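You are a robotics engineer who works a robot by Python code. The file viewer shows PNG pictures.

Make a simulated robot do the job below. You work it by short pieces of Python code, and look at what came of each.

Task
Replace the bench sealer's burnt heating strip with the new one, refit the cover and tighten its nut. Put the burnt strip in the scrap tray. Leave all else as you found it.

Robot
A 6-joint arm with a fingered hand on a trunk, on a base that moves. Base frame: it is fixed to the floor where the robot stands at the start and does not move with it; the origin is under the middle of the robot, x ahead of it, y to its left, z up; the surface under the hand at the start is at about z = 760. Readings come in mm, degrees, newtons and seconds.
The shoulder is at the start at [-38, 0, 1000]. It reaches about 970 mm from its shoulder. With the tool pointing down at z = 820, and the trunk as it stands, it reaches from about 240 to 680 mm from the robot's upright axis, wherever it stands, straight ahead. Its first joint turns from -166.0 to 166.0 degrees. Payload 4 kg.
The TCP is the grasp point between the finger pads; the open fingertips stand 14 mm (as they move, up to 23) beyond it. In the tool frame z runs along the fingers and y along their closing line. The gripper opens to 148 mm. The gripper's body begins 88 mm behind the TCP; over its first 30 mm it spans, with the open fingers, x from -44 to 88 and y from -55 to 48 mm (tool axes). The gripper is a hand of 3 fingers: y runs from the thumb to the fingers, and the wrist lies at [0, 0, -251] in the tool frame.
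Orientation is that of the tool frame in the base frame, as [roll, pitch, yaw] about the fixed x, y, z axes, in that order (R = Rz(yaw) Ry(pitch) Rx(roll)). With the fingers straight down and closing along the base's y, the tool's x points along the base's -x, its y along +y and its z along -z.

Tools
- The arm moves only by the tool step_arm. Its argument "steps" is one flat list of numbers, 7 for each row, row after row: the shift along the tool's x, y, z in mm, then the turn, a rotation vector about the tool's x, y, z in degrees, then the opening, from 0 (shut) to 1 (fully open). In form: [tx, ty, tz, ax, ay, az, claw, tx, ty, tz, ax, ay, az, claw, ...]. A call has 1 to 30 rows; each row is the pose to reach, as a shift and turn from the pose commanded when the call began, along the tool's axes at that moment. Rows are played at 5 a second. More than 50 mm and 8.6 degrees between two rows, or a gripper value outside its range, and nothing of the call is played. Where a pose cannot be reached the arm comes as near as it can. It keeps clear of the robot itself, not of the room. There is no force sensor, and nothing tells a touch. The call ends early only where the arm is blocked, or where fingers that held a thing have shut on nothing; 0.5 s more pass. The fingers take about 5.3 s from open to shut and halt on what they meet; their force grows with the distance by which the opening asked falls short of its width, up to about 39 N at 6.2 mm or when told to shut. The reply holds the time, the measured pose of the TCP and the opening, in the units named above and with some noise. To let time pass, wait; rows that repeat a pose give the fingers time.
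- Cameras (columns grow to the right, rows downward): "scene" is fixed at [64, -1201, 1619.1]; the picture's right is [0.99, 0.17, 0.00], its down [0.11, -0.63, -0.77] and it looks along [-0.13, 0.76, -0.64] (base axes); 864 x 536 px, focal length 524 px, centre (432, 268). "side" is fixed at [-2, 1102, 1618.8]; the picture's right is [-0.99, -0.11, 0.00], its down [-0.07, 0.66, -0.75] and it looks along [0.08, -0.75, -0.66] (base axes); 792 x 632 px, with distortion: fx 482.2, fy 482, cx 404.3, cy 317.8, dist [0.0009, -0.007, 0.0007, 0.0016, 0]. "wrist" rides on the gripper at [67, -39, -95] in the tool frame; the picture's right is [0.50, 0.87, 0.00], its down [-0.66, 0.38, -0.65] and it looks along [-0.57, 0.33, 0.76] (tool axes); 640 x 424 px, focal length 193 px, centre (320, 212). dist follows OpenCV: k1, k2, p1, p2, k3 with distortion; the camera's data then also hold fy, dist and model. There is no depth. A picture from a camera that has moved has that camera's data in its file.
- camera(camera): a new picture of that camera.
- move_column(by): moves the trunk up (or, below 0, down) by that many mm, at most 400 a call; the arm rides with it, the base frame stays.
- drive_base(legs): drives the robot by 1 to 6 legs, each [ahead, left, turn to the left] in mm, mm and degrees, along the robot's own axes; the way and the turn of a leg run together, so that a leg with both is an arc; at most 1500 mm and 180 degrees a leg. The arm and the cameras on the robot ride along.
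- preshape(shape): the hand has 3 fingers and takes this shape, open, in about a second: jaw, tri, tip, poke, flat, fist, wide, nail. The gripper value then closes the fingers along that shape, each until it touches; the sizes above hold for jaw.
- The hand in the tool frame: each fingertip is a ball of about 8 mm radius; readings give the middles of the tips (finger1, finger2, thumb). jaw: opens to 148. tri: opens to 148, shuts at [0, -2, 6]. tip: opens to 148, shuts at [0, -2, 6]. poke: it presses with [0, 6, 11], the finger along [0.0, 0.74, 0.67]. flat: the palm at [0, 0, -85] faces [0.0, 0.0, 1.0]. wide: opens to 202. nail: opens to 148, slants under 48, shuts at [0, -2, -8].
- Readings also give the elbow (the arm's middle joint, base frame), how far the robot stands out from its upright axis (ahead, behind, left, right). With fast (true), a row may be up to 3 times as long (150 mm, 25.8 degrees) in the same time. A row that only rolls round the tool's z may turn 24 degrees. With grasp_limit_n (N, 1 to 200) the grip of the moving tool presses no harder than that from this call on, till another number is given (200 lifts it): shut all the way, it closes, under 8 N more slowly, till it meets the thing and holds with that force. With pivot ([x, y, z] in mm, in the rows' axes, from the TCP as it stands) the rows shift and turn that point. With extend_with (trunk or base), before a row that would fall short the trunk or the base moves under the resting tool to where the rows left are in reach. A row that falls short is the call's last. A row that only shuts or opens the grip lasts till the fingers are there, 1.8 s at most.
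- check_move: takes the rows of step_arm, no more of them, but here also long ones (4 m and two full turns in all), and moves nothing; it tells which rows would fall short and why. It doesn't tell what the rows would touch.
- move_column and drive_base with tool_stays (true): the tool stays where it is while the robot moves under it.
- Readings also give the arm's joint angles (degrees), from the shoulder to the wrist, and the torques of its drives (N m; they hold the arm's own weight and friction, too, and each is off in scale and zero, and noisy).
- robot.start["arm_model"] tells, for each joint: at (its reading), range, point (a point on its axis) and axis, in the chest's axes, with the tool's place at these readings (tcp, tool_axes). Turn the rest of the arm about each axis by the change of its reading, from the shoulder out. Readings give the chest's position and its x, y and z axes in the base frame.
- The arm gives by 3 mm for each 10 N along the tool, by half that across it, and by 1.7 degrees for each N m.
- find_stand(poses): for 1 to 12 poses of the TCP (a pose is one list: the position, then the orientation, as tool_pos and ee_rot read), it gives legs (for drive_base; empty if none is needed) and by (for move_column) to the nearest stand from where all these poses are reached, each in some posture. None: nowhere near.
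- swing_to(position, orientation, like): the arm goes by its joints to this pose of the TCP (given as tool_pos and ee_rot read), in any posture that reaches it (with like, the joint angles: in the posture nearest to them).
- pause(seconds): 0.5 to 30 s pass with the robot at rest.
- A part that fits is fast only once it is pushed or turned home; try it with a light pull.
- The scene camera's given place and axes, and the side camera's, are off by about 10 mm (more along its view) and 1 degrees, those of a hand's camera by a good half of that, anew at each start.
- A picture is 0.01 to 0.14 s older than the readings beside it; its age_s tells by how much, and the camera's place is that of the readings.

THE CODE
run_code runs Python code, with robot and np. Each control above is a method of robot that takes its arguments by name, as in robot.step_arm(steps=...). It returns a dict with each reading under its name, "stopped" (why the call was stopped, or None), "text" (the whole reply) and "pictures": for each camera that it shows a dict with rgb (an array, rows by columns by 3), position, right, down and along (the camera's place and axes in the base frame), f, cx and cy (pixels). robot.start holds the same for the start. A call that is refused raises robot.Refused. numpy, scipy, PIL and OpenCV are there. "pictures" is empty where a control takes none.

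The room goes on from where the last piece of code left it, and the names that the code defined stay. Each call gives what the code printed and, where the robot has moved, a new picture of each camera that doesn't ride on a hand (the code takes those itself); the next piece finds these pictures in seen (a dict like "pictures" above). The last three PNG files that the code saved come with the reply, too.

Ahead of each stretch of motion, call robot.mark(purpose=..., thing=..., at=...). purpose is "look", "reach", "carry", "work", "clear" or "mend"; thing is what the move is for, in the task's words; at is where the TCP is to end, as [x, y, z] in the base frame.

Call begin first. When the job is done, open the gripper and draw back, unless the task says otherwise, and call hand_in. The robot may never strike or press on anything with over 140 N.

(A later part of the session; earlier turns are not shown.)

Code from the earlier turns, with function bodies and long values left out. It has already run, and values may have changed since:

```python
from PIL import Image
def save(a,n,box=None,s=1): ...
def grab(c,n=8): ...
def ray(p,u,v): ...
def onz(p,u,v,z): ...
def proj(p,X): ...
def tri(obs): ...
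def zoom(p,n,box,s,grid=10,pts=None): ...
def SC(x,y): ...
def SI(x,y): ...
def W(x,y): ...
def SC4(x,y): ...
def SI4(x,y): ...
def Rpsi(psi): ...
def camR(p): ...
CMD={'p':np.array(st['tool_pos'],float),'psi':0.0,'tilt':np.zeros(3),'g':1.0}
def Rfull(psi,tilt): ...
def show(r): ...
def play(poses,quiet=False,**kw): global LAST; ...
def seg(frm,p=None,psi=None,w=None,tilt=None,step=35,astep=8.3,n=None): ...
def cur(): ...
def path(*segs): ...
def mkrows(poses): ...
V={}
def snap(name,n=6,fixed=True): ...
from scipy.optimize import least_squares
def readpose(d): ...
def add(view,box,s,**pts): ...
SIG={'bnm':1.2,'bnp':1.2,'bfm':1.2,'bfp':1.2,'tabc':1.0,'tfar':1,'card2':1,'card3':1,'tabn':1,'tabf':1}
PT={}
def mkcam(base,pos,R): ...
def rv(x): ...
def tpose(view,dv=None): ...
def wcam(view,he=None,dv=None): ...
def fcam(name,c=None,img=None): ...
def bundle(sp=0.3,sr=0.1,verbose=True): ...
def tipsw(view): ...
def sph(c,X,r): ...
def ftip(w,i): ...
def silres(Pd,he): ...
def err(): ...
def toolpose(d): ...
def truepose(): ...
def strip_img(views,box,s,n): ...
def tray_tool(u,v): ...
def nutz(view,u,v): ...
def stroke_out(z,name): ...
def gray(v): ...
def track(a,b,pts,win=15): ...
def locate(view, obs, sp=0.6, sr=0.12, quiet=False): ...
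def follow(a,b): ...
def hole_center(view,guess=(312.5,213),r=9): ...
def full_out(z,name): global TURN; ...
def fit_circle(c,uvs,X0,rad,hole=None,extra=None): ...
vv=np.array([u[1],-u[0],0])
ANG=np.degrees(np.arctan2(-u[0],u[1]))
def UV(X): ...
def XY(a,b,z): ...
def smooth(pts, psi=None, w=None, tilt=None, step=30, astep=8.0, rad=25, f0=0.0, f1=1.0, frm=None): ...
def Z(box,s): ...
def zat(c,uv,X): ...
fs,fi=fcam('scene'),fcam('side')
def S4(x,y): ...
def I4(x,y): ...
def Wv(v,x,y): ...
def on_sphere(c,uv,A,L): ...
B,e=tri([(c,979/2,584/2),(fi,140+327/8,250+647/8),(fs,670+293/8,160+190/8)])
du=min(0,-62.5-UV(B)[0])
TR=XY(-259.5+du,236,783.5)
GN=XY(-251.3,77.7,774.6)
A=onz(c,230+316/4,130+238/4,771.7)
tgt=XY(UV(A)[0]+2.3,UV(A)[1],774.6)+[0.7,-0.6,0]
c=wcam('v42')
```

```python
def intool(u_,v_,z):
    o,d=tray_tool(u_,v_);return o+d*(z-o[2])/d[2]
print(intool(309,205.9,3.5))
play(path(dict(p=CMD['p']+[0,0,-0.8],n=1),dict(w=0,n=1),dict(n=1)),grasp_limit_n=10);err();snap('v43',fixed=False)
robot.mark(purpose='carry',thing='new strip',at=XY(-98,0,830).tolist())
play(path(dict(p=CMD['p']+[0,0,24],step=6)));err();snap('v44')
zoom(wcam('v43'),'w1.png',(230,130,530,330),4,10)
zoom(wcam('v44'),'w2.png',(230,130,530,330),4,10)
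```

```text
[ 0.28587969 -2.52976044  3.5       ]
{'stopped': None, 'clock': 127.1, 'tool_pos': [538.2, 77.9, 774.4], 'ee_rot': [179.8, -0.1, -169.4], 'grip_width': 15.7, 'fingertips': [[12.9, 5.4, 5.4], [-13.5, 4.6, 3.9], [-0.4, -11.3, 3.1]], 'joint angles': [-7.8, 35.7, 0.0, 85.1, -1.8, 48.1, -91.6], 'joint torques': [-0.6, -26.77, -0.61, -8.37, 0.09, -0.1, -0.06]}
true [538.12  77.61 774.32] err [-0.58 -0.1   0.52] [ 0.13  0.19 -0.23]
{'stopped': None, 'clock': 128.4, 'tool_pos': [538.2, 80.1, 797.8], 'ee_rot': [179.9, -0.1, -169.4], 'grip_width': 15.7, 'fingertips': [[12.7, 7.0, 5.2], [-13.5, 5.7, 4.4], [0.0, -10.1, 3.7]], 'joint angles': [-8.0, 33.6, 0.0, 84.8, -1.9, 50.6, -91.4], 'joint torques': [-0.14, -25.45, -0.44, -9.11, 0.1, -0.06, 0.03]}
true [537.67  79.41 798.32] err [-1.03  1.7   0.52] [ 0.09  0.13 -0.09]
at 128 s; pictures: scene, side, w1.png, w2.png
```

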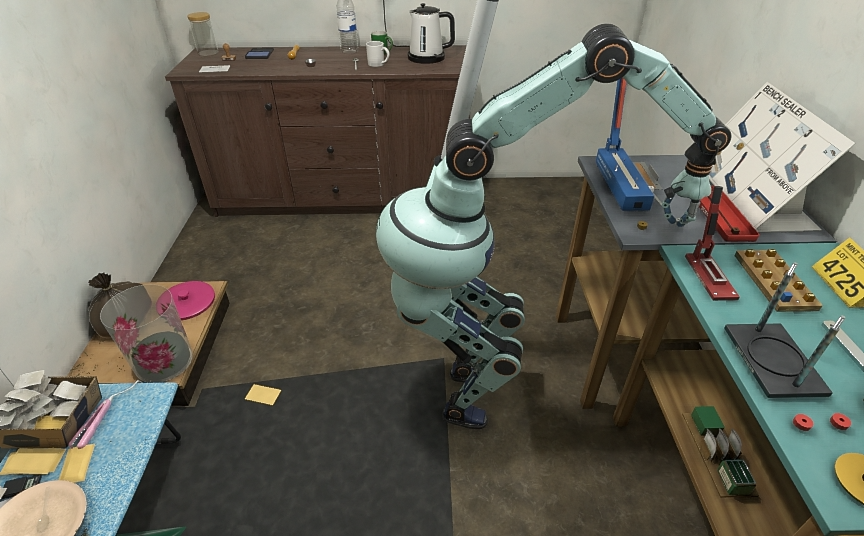

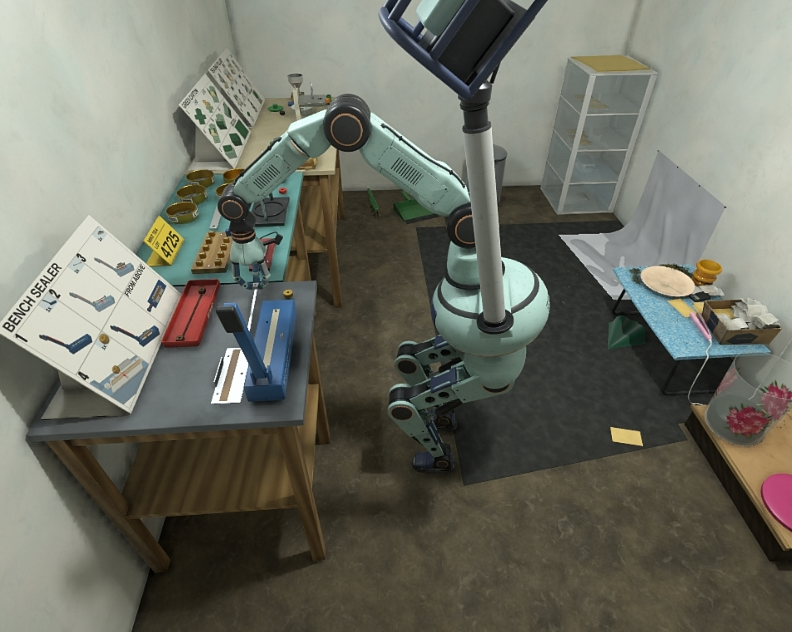

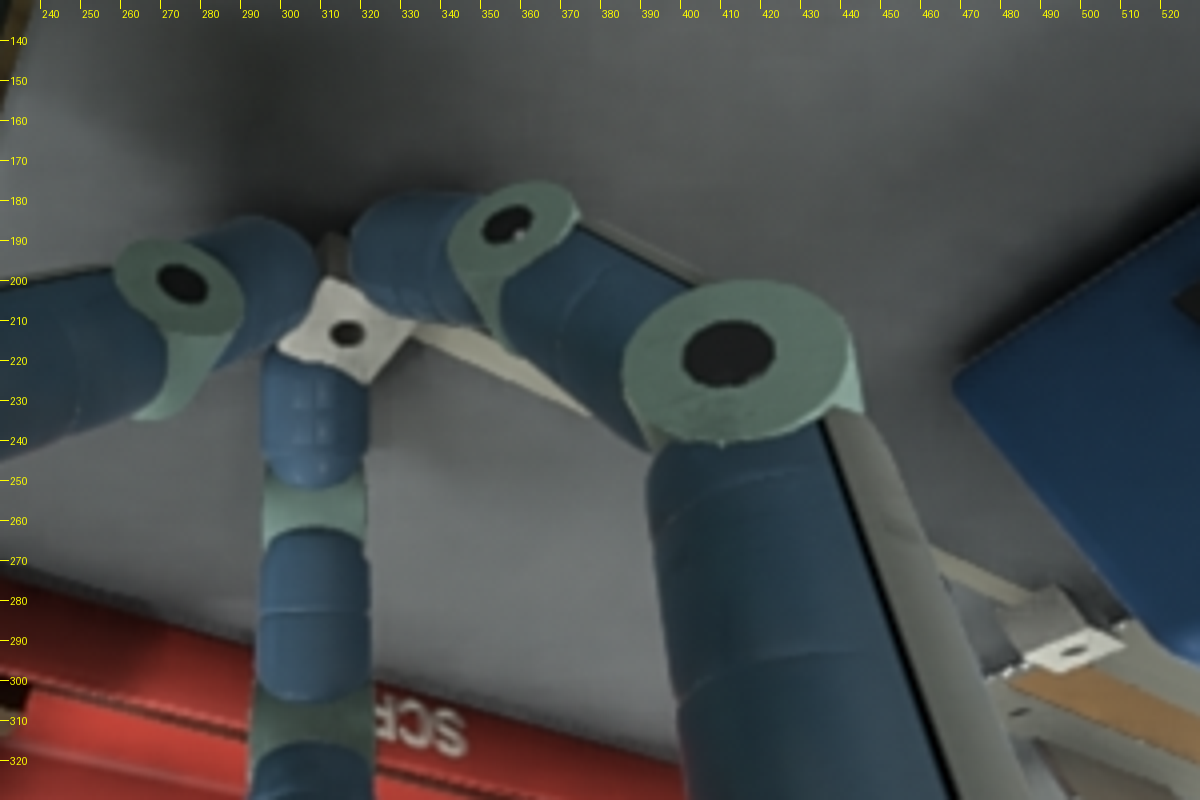

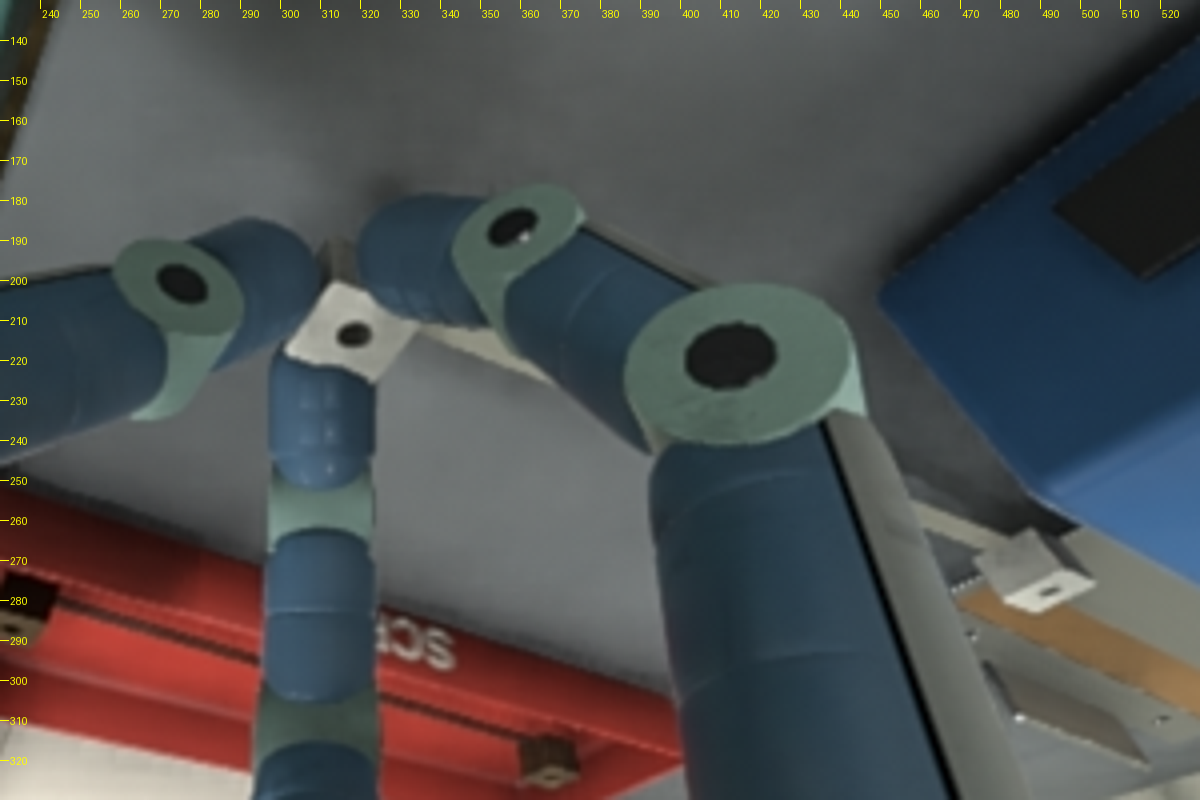

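```python
z_=Z((230,130),4)
c=wcam('v43');p,R=tpose('v43')
A=onz(c,*z_(347,334),771.7);B=on_sphere(c,z_(1073,650),A,200.5);print(UV(A),UV(B),R.T@(A-p),R.T@(B-p))
c=wcam('v44');p,R=tpose('v44')
A=p+R@intool(*z_(354,335),2.8);B=on_sphere(c,z_(1049,591),A,200.5);print(UV(A),UV(B),R.T@(A-p),R.T@(B-p))
zoom(V['v44']['scene'],'sc.png',(630,165,710,245),11,10,[proj(fs,A),proj(fs,B),proj(fs,PT['newB'])])
zoom(c,'w1.png',(270,170,360,250),10,10)
```

```text
[-246.50779863   80.21691121  771.7       ] [-46.01020571  79.49642647 771.0320686 ] [-1.90111698  4.14771305  2.62626002] [ -0.39132046 204.63810956   3.87982385]
[-243.54280651   79.85967532  795.52931644] [-43.62870822  75.4700938  780.85502326] [-1.65512376  5.25298569  2.8       ] [  3.01143838 205.13004607  17.88754227]
at 128 s; pictures: sc.png, w1.png
```

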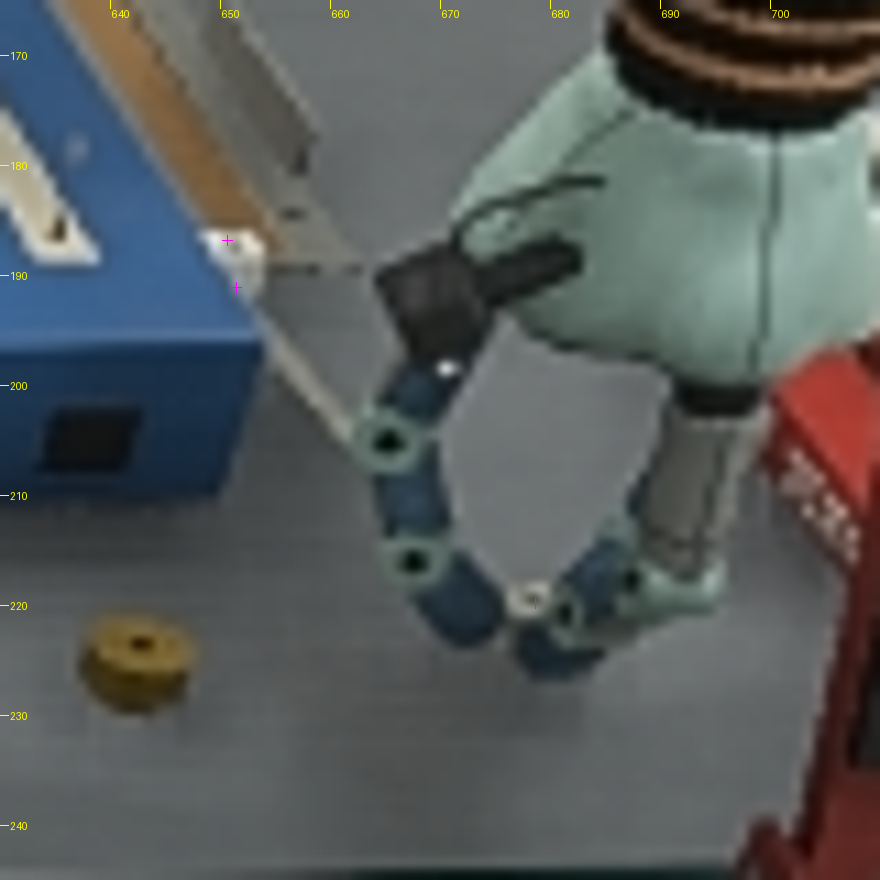

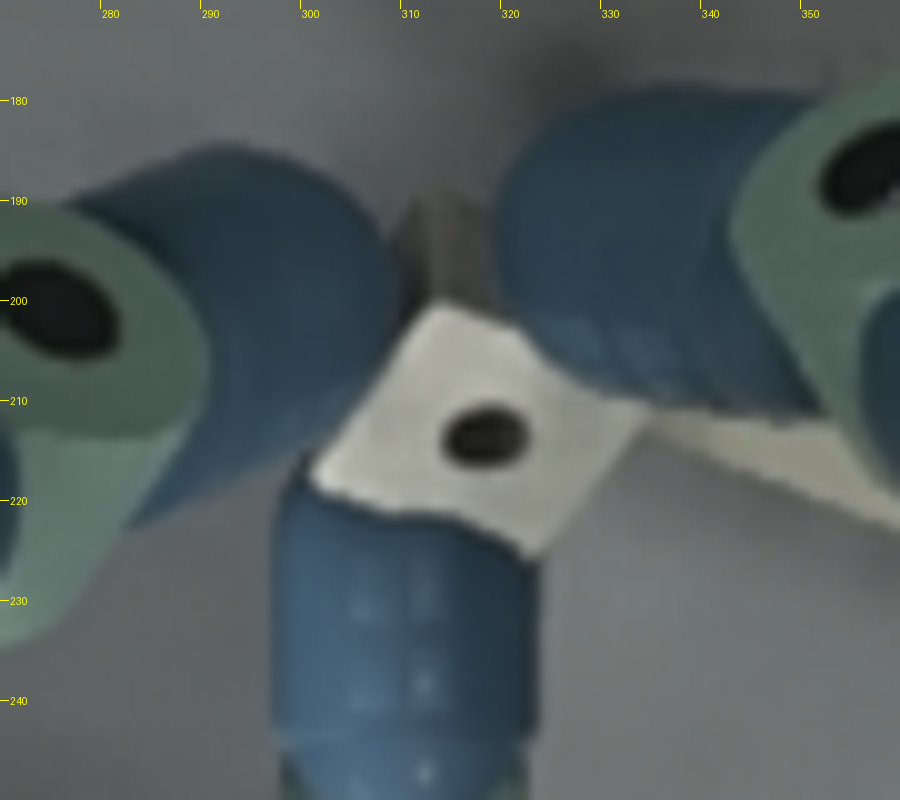

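```python
play(smooth([XY(-245,78,835),XY(-220,70,862)],tilt=4.3*vv,step=15));err();snap('v45')
c=wcam('v45')
zoom(c,'w2.png',(230,130,530,330),4,10)
zoom(V['v45']['side'],'si.png',(210,240,320,360),7)
```

```text
{'stopped': None, 'clock': 130.2, 'tool_pos': [524.2, 107.6, 862.4], 'ee_rot': [175.5, 0.1, -169.2], 'grip_width': 15.8, 'fingertips': [[12.6, 4.8, 4.9], [-12.7, 5.4, 4.0], [0.0, -10.1, 3.7]], 'joint angles': [-9.3, 27.3, 0.0, 84.8, 3.2, 56.9, -93.4], 'joint torques': [-0.12, -24.96, -0.32, -9.03, 0.2, -0.1, -0.04]}
true [523.96 106.56 862.04] err [-0.3   0.38  0.04] [0.19 0.05 0.07]
at 130 s; pictures: scene, side, w2.png, si.png
```

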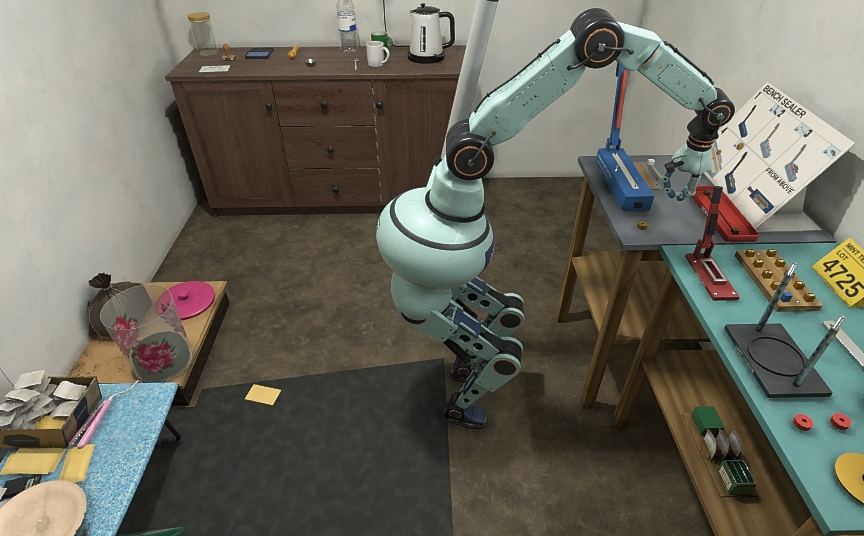

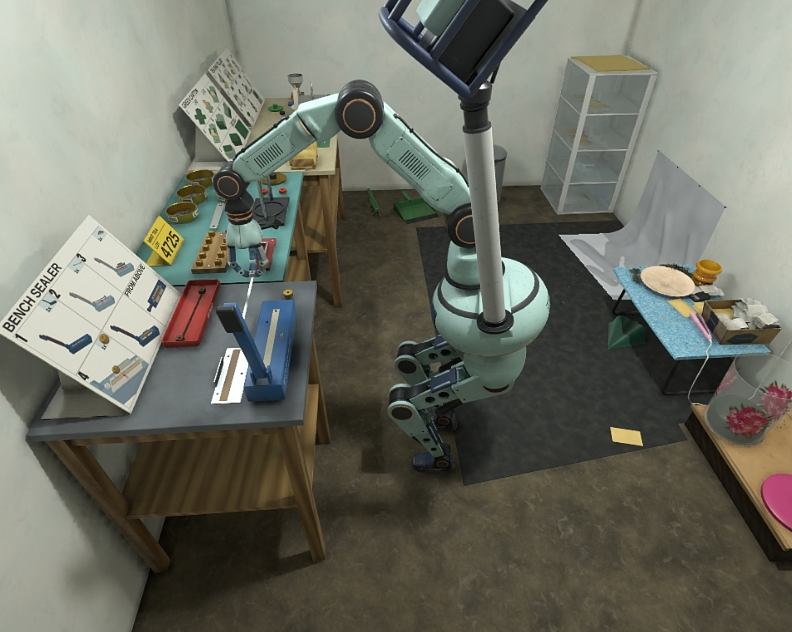

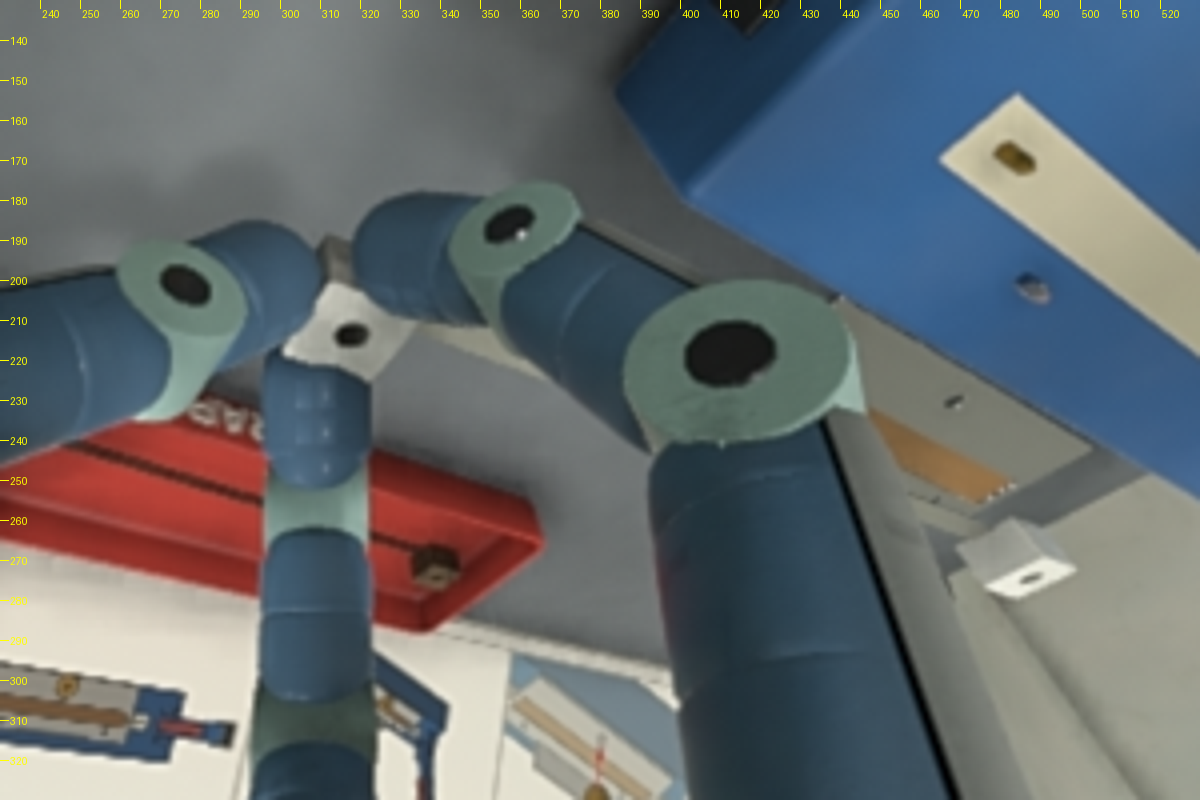

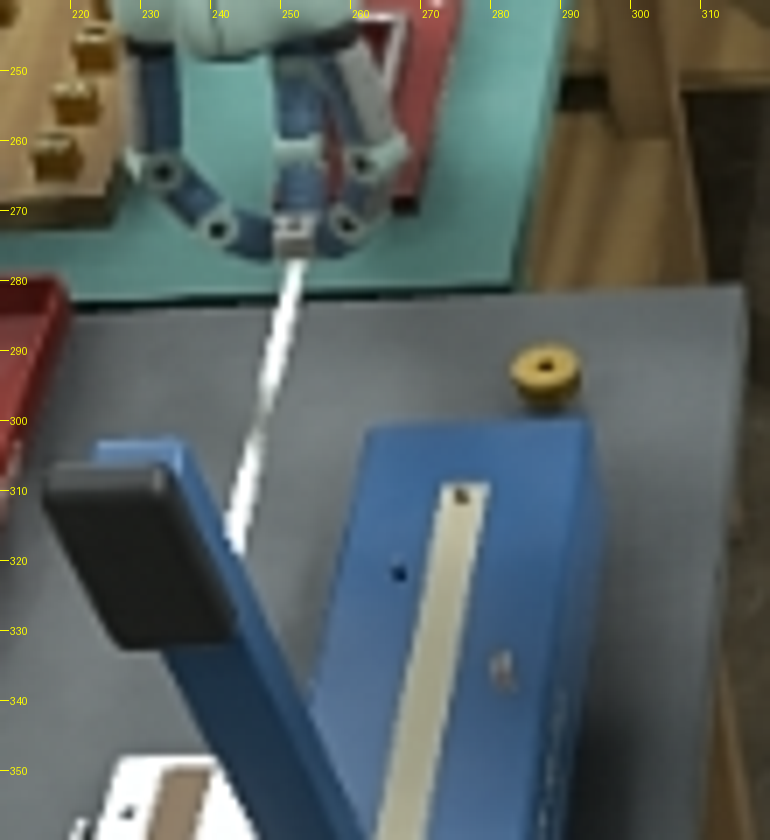

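```python
add('v34',(230,130),6,oldA=(481,378),pnm=(447,230),pnp=(381,334))
add('v34',(0,0),2,newA=(220,287),tfar=(1121,432))
add('v35',(230,130),4,oldA=(322,311),pnm=(297,201),pnp=(248,272),oldB=(1063,646))
add('v37',(230,130),4,pnm=(293,141),pfm=(1033,532))
add('v45',(230,130),4,pnm=(1018,92),pnp=(939,160))
add('v4',(340,40),6,pnm=None) if False else None
add('v4',(340,40),6,pnp=(1066,230)); add('v7',(30,85),6,pnm=(516,287)); add('v15',(380,30),5,pfm=(606,603))
add('v24',(215,240),14,newA=(327,419)); add('v25',(200,130),7,newA=(331,810),nutT=(801,415)); add('v34',(0,0),2,nutT=(269.5,83.5)); add('v41',(230,130),4,newA=(316,238)); add('v42',(270,170),10,newA=(390,359))
add('side',(210,240),7,nutT=(545,366))
bundle(sp=0.6,sr=0.12,verbose=False)
fs,fi=fcam('scene'),fcam('side')
for k in ['oldA','oldB','pnm','pnp','pfm','hA','hB','nut','nutT','newA']: print(k,UV(PT[k]).round(2))
z_=Z((230,130),4)
c=wcam('v45');p,R=tpose('v45')
A,e=tri([(c,*z_(351,335)),(fi,210+294/7,240+227/7)]);print(e)
B=on_sphere(c,z_(1030,579),A,200.5);At=R.T@(A-p);Bt=R.T@(B-p);print(UV(A),UV(B),At,Bt)
def solve_pose(At,Bt,Aw,Bw):
    f=lambda x: np.r_[x[:3]+Rfull(x[3],x[4]*vv)@At-Aw, x[:3]+Rfull(x[3],x[4]*vv)@Bt-Bw]
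    s=least_squares(f,[*Aw,ANG,0]);return s.x[:3],s.x[3],s.x[4]
p1,ps1,t1=solve_pose(At,Bt,XY(-100.3,0,827.7+22),XY(100.2,0,827.7+17));print(UV(p1),ps1,t1)
```

```text
he [-0.85  4.78  7.83  0.36  0.46 -0.7 ] [0.34 0.29 0.6  0.09 0.1  0.1 ] cost 47.511432855885495
[ 5.59 -4.34 -2.92 -0.06  0.05  0.22  6.12  8.73  2.94 -0.02  0.06 -0.12]
scene rms 0.32 [] 
side rms 0.31 [] 
v0 rms 0.37 [] [-0.06  0.09  0.03  0.02  0.01  0.03]
v1 rms 0.28 [] [ 0.13  0.07  0.44 -0.01 -0.04 -0.02]
v2 rms 0.15 [] [ 0.14  0.53 -0.14  0.01 -0.02  0.04]
v3 rms 0.27 [] [ 0.45 -0.21  0.23 -0.01 -0.03  0.02]
v4 rms 0.23 [] [ 0.38 -0.19 -0.06  0.02 -0.01 -0.01]
v5 rms 0.21 [] [-0.66 -0.1  -0.48  0.05 -0.01 -0.01]
v6 rms 0.22 [] [-0.51 -0.5  -0.27 -0.06 -0.03 -0.05]
v7 rms 0.31 [] [ 0.6   0.09  0.46  0.   -0.01  0.01]
v15 rms 0.27 [] [-0.61 -0.35 -0.05  0.02  0.05 -0.03]
v16 rms 0.13 [] [ 0.01 -0.04 -0.11  0.01 -0.   -0.01]
v34 rms 0.14 [] [-0.09  0.12 -0.28  0.04 -0.    0.05]
v35 rms 0.24 [] [ 0.58  0.36  0.4  -0.03 -0.02 -0.01]
v37 rms 0.13 [] [ 0.15  0.89  0.21 -0.   -0.01  0.02]
v45 rms 0.28 [] [-0.23 -0.05  0.02 -0.    0.02  0.01]
v24 rms 0.04 [] [ 0.25  0.01  0.44 -0.   -0.03  0.  ]
v25 rms 0.05 [] [-0.23 -0.29 -0.49 -0.    0.03 -0.01]
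v41 rms 0.05 [] [ 0.33 -0.63 -0.04 -0.01 -0.01 -0.  ]
v42 rms 0.06 [] [-0.81  0.29 -0.31  0.    0.   -0.  ]
oldA [-1.0036e+02  1.3000e-01  8.2768e+02]
oldB [ 1.0026e+02 -3.8000e-01  8.2743e+02]
pnm [-110.23   -8.3   816.19]
pnp [-110.34    8.17  815.98]
pfm [110.5   -8.57 815.38]
hA [-60.3   17.26 819.26]
hB [ 60.14  16.85 819.4 ]
nut [-1.9000e-01 -2.7070e+01  8.3554e+02]
nutT [-231.51  -10.33  776.7 ]
newA [-253.01   78.26  772.1 ]
[0.0, 0.0]
[-215.24492018   70.22338716  861.1514537 ] [-14.81927324  67.27244918 856.55776081] [-0.68622663  4.25571628  1.2458011 ] [  1.98716915 203.7079394   21.54145699]
[-1.04597741e+02 -7.43202175e-01  8.50617013e+02] 9.952100011825022 4.381201887037391
at 130 s; pictures: none, as the robot has not moved
```

```python
O=(PT['oldA']+PT['oldB'])/2; u=PT['oldB']-PT['oldA'];u[2]=0;u/=np.linalg.norm(u);vv=np.array([u[1],-u[0],0]);ANG=np.degrees(np.arctan2(-u[0],u[1]))
p1,ps1,t1=solve_pose(At,Bt,XY(-100.3,0,827.7+22),XY(100.2,0,827.7+20))
play(smooth([XY(-130,5,864),p1],psi=ps1,tilt=t1*vv,step=18,rad=30));err();snap('v46')
def views(v,pts=[]):
    c=wcam(v)
    zoom(c,'w1.png',(275,150,365,240),10,10,[proj(c,X) for X in pts])
    zoom(c,'w2.png',(440,225,530,315),10,10,[proj(c,X) for X in pts])
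    a=Image.fromarray(V[v]['side']['rgb']).crop((250,290,295,380)).resize((450,900),Image.BICUBIC)
    b=Image.fromarray(V[v]['scene']['rgb']).crop((595,130,655,220)).resize((600,900),Image.BICUBIC)
    Image.fromarray(np.hstack([np.array(a),np.array(b)])).save('f.png')
views('v46',[PT['pnm'],PT['pnp'],PT['pfm']])
```

```text
{'stopped': None, 'clock': 132.8, 'tool_pos': [433.0, 206.0, 850.4], 'ee_rot': [174.7, -0.4, -169.9], 'grip_width': 16.3, 'fingertips': [[12.9, 6.7, 5.0], [-13.0, 6.3, 5.3], [0.0, -10.1, 3.7]], 'joint angles': [-22.2, 20.7, 0.0, 100.4, 1.4, 47.7, -79.4], 'joint torques': [-1.19, -22.02, 0.06, -8.17, 0.24, -0.31, 0.01]}
true [432.98 205.29 850.28] err [-0.45 -1.06 -0.27] [-0.03  0.37  0.03]
at 133 s; pictures: scene, side, w1.png, w2.png, f.png
```

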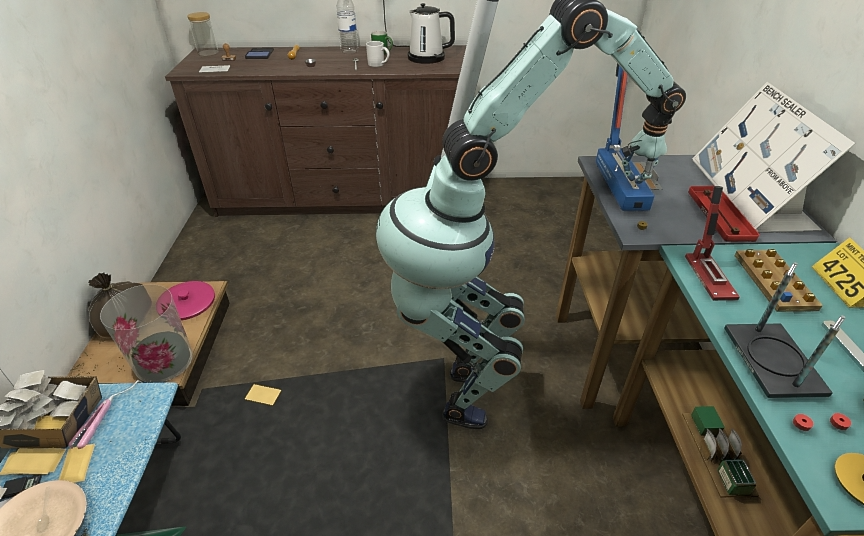

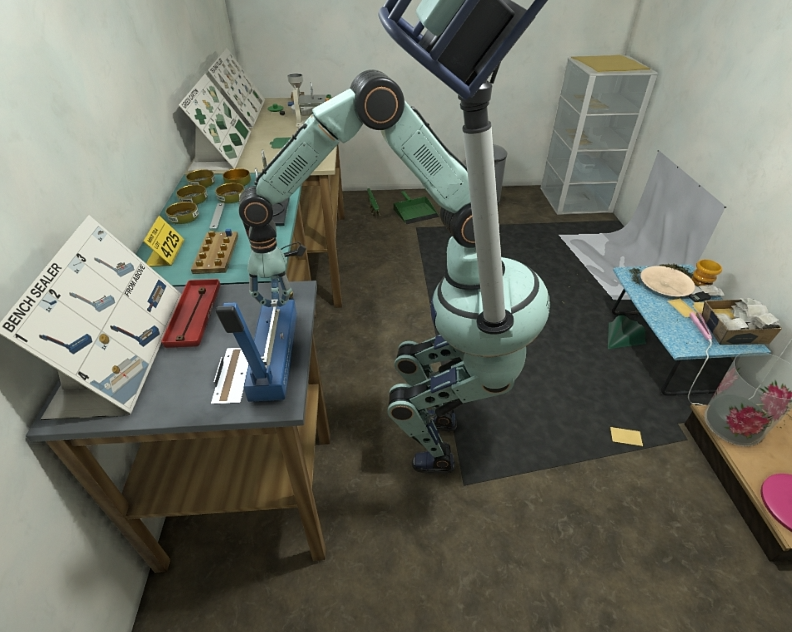

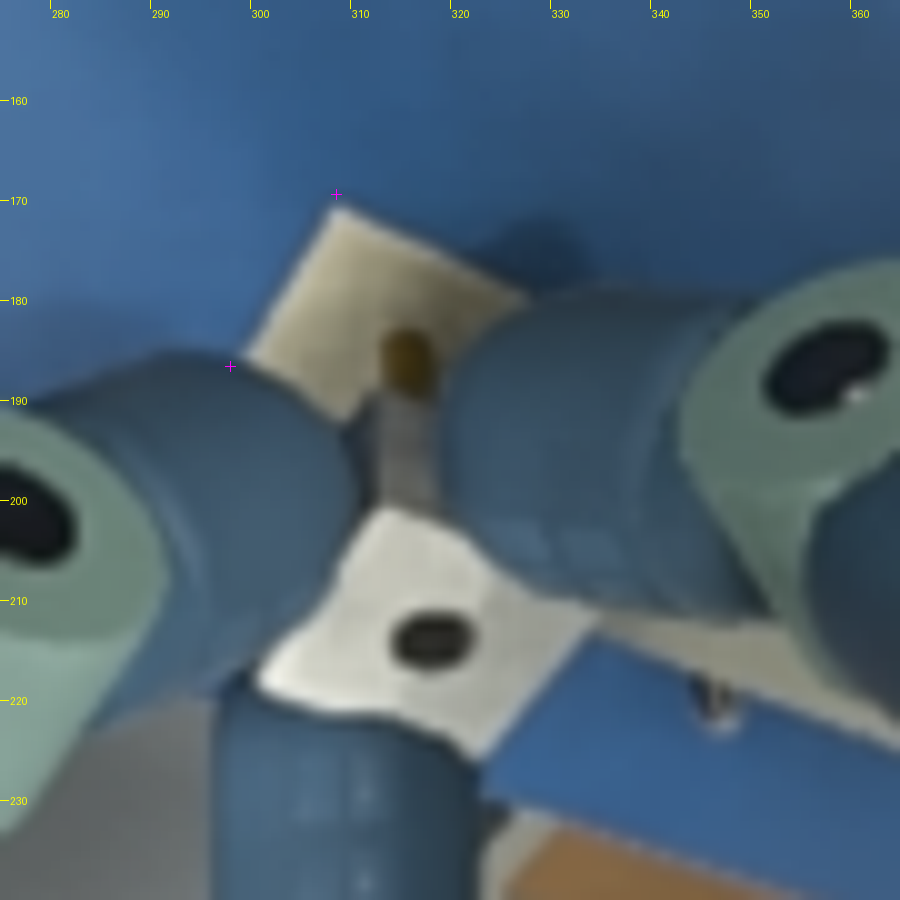

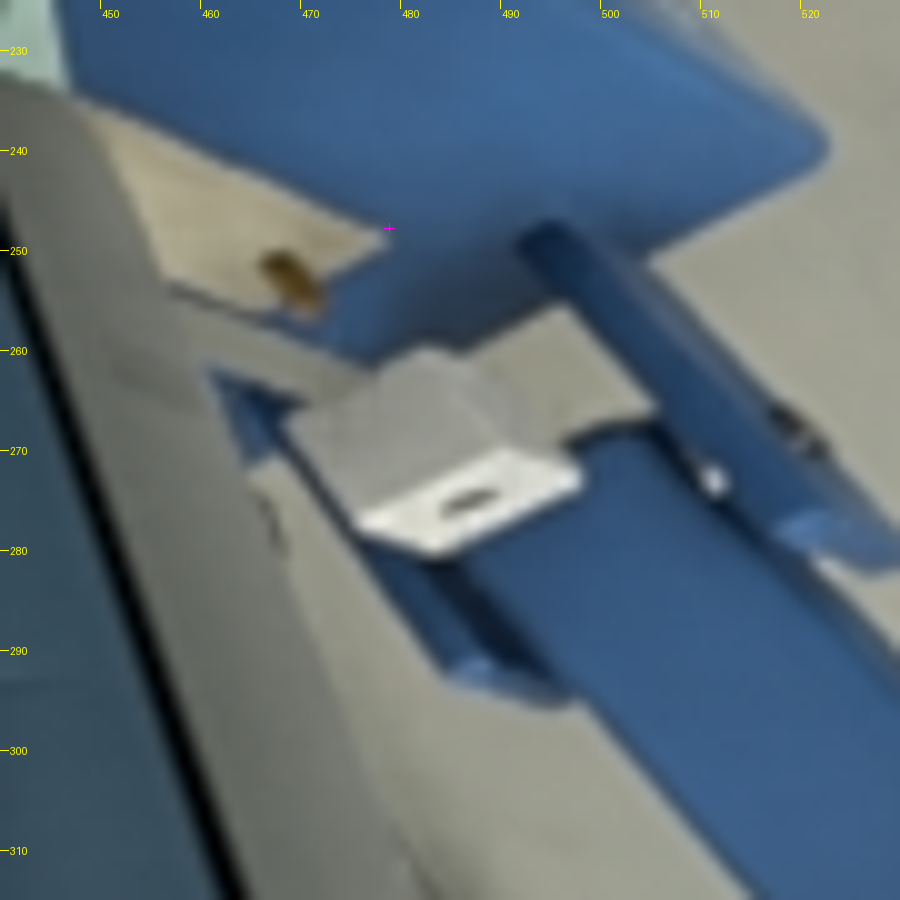

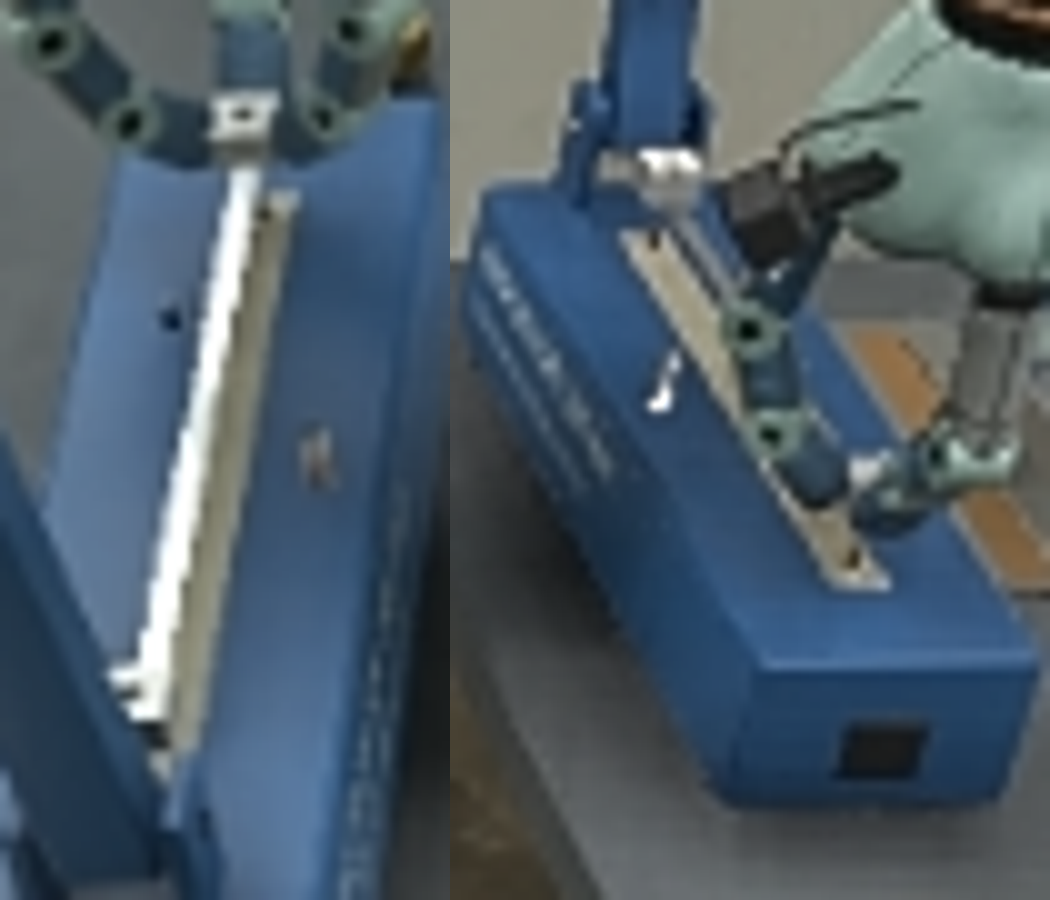

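```python
PT['pinAb']=XY(-100.3,0,816.3);PT['pinBb']=XY(100.3,0,816.1);PT['hAt']=np.array([*PT['hA'][:2],822.7]);SIG.update(pinAb=0.6,pinBb=0.5,hAt=0.8)
z1=Z((275,150),10);z2=Z((440,225),10);z3=Z((250,290),10)
print('pinA in v45',UV(onz(wcam('v45'),*z_(1006,153),816.3)),zat(wcam('v45'),z_(1027,165),PT['pinAb']))
print('pinB in v37',UV(onz(wcam('v37'),*z_(984,540),816.1)),zat(wcam('v37'),z_(998,557),PT['pinBb']))
locate('v46',[('pnm',*z1(336,202)),('pfm',*z2(391,240)),('pinAb',*z1(407,352)),('pinBb',*z2(281,265)),('hAt',*z1(722,715))])
c=wcam('v46');p,R=tpose('v46')
print('pinB top',zat(c,z2(314,303),PT['pinBb']))
A,e=tri([(c,*z1(433,641)),(fi,*z3(244,113))]);print(e)
B=on_sphere(c,z2(469,502),A,200.5);At=R.T@(A-p);Bt=R.T@(B-p);print(UV(A),UV(B),At,Bt)
print(UV(tri([(c,*z2(469,502)),(fi,*z3(130,695))])[0]),UV(tri([(c,*z2(469,502)),(fs,595+(670-450)/10,130+160/10)])[0]))
```

```text
pinA in v45 [-9.91391230e+01  1.69702985e-01  8.16300000e+02] [-1.00306154e+02 -3.10744345e-01  8.22585538e+02]
pinB in v37 [1.01583786e+02 3.03146475e-01 8.16100000e+02] [ 1.00408459e+02 -3.82837000e-01  8.22046818e+02]
v46 dv [-0.25 -0.19 -0.57 -0.1  -0.01  0.06] tcp [432.73 205.1  849.71] res {'pnm': [0.2, 0.1], 'pfm': [0.1, -0.2], 'pinAb': [-0.4, -0.4], 'pinBb': [-0.2, -0.4], 'hAt': [-0.1, 0.8]}
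pinB top [ 1.00337828e+02 -1.38139220e-01  8.21939677e+02]
[0.1, 0.1]
[-101.36544917   -1.41149199  849.63836273] [ 9.91117274e+01 -5.22779085e-01  8.46746672e+02] [-0.20932451  4.34730688  0.46718644] [  1.26794564 203.74441841  21.41616222]
[ 9.94146025e+01 -2.98289506e-01  8.46693851e+02] [ 1.00215563e+02 -2.72109245e-01  8.46306773e+02]
at 133 s; pictures: none, as the robot has not moved
```

```python
def correct(A,B,At,Bt,Aw,Bw):
    p0,s0,t0=solve_pose(At,Bt,A,B);p1,s1,t1=solve_pose(At,Bt,Aw,Bw)
    print('delta',(p1-p0).round(2),round(s1-s0,2),round(t1-t0,2))
    return dict(p=CMD['p']+p1-p0,psi=CMD['psi']+s1-s0,tilt=CMD['tilt']+(t1-t0)*vv)
play(path(dict(**correct(A,B,At,Bt,XY(-100.25,0,827.7+9.5),XY(100.25,0,827.5+8)),step=3)));err();snap('v47')
views('v47',[PT['pnm'],PT['pnp'],PT['pfm']])
```

```text
delta [  1.19   1.37 -12.46] 0.26 0.34
{'stopped': None, 'clock': 134.1, 'tool_pos': [434.6, 208.0, 837.9], 'ee_rot': [174.7, 0.0, -169.8], 'grip_width': 16.3, 'fingertips': [[12.9, 6.7, 5.0], [-13.0, 6.3, 5.3], [0.0, -10.1, 3.7]], 'joint angles': [-22.3, 21.9, 0.0, 100.9, 1.2, 45.6, -79.2], 'joint torques': [-0.83, -21.53, -0.19, -8.7, 0.11, -0.18, -0.09]}
true [435.03 207.88 837.81] err [ 0.4   0.16 -0.28] [-0.27 -0.08 -0.14]
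at 134 s; pictures: scene, side, w1.png, w2.png, f.png
```

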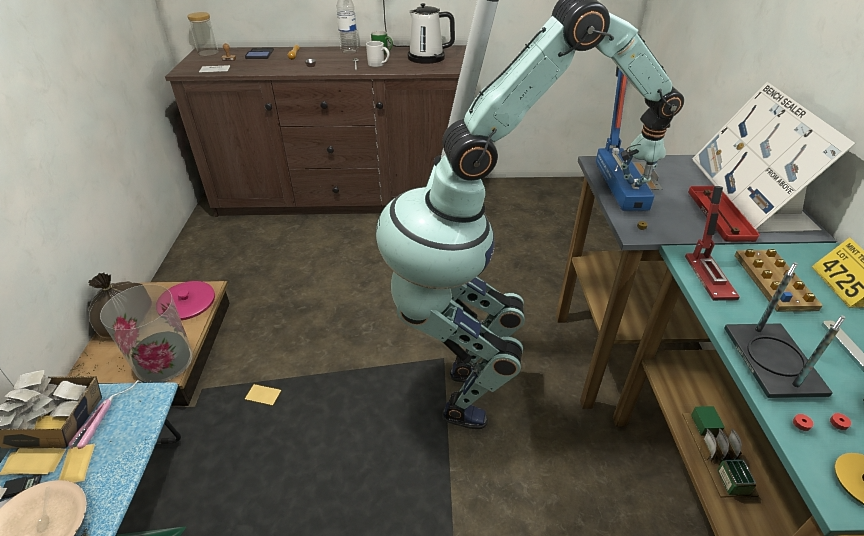

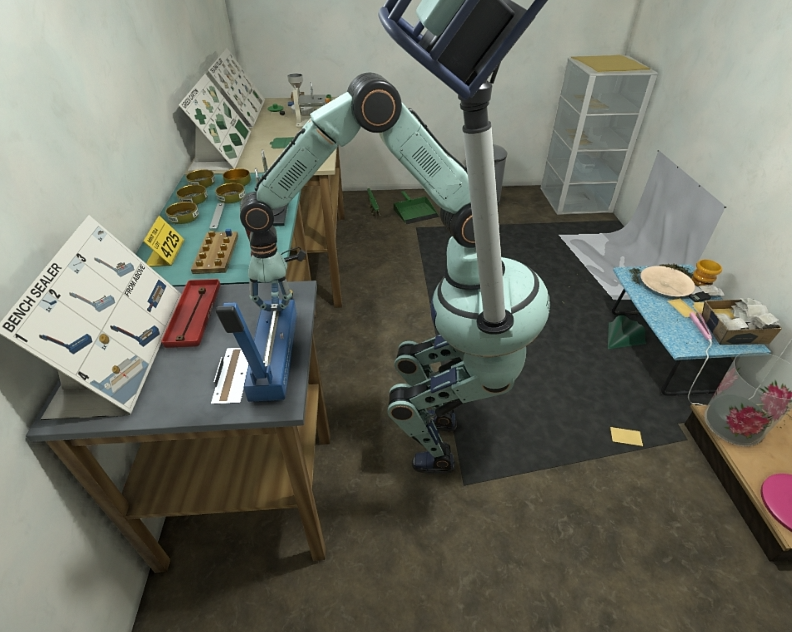

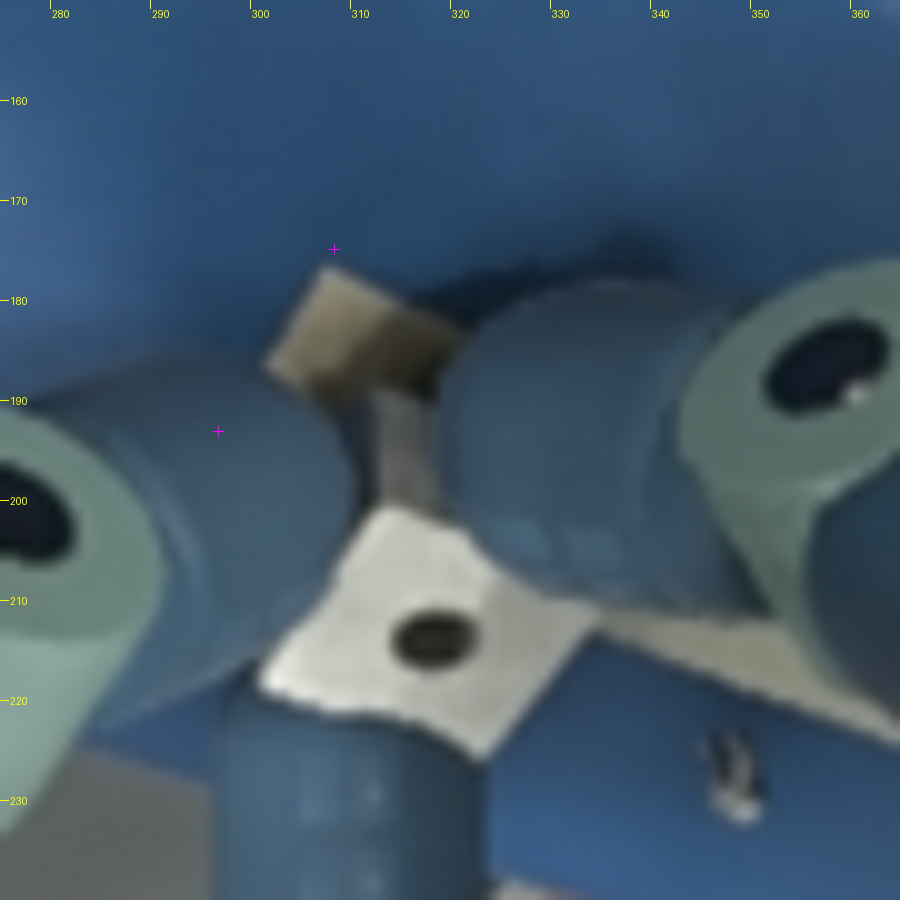

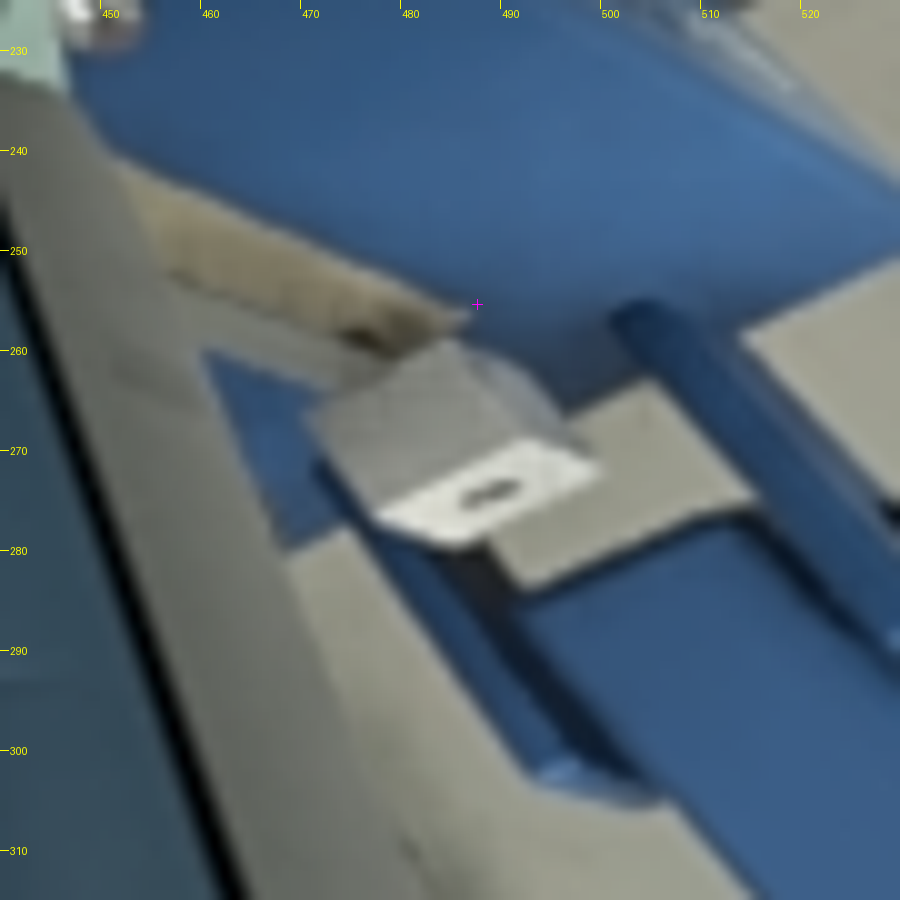

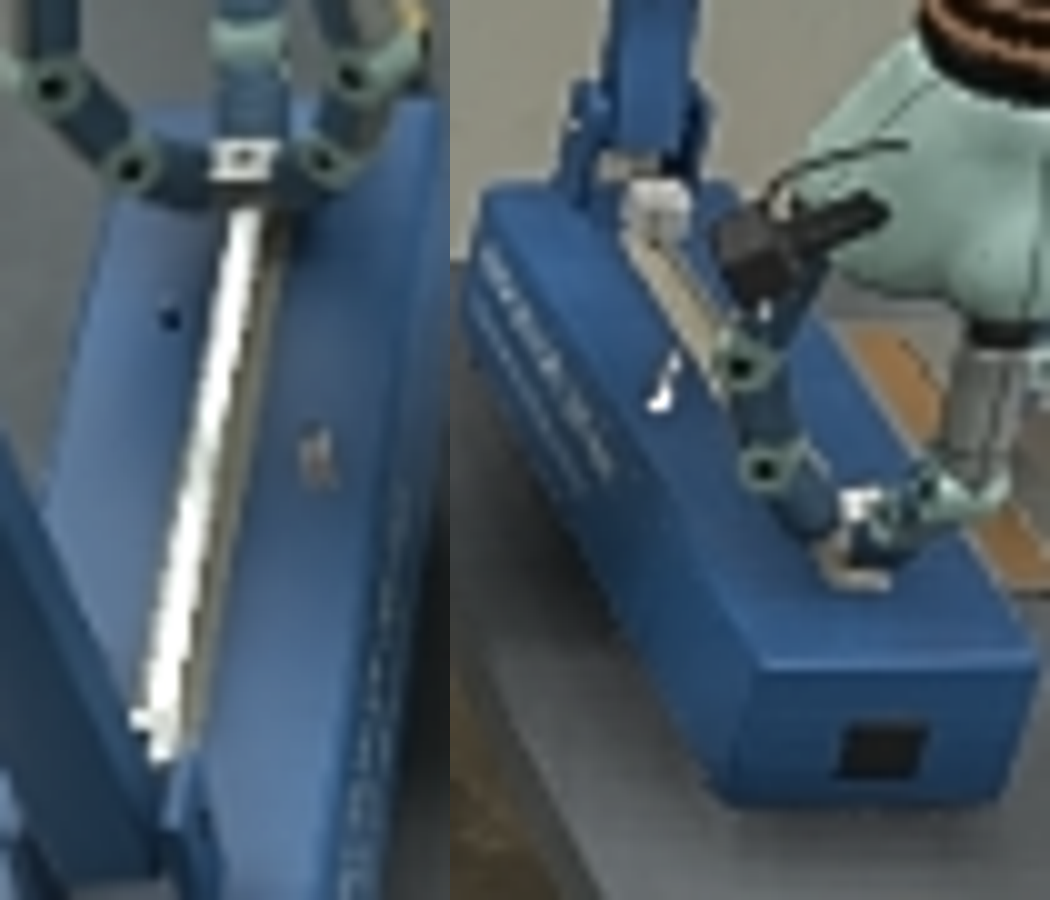

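```python
locate('v47',[('pnm',*z1(328,264)),('pfm',*z2(471,317)),('hAt',*z1(738,808))])
c=wcam('v47');p,R=tpose('v47')
A,e=tri([(c,*z1(434,640)),(fi,*z3(244,157))]);print(e)
B=on_sphere(c,z2(489,493),A,200.5);At=R.T@(A-p);Bt=R.T@(B-p);np.set_printoptions(suppress=True,precision=2);print(UV(A),UV(B),At,Bt)
print(UV(tri([(c,*z2(489,493)),(fs,595+(657-450)/10,130+190/10)])[0]))
```

```text
v47 dv [-0.81 -0.12 -0.43 -0.04 -0.    0.06] tcp [434.21 207.76 837.38] res {'pnm': [0.0, -0.1], 'pfm': [0.1, -0.2], 'hAt': [0.1, 0.0]}
[0.0, 0.0]
[-98.99   0.46 837.26] [101.48  -0.9  834.74] [-0.12  4.38  0.52] [  3.29 203.76  21.39]
[105.31   0.01 833.31]
at 134 s; pictures: none, as the robot has not moved
```

```python
play(path(dict(**correct(A,B,At,Bt,XY(-100.25,0,827.7+8.3),XY(100.25,0,827.5+6.3)),n=2)));err();snap('v48')
views('v48',[PT['pnm'],PT['pnp'],PT['pfm']])
REF={'v':'v47','pnm':z1(328,264),'hAt':z1(738,808),'A':z1(434,640),'B':z2(489,493)}
q=track('v47','v48',[REF[k] for k in ['pnm','hAt','A','B']],win=9);print(q)
```

```text
delta [-0.24 -1.32 -1.27] -0.39 0.09
{'stopped': None, 'clock': 134.9, 'tool_pos': [433.9, 204.9, 836.4], 'ee_rot': [174.2, 0.1, -169.8], 'grip_width': 16.3, 'fingertips': [[12.9, 6.7, 5.0], [-13.0, 6.3, 5.3], [0.0, -10.1, 3.7]], 'joint angles': [-21.8, 21.8, 0.0, 101.3, 2.1, 45.2, -80.3], 'joint torques': [-0.69, -22.12, -0.63, -7.82, 0.16, -0.18, -0.12]}
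true [434.32 204.62 835.66] err [-0.06 -1.78 -1.16] [ 0.13 -0.15  0.17]
[[301.19 201.33]
 [351.34 233.51]
 [318.38 213.98]
 [489.2  274.6 ]]
at 135 s; pictures: scene, side, w1.png, w2.png, f.png
```

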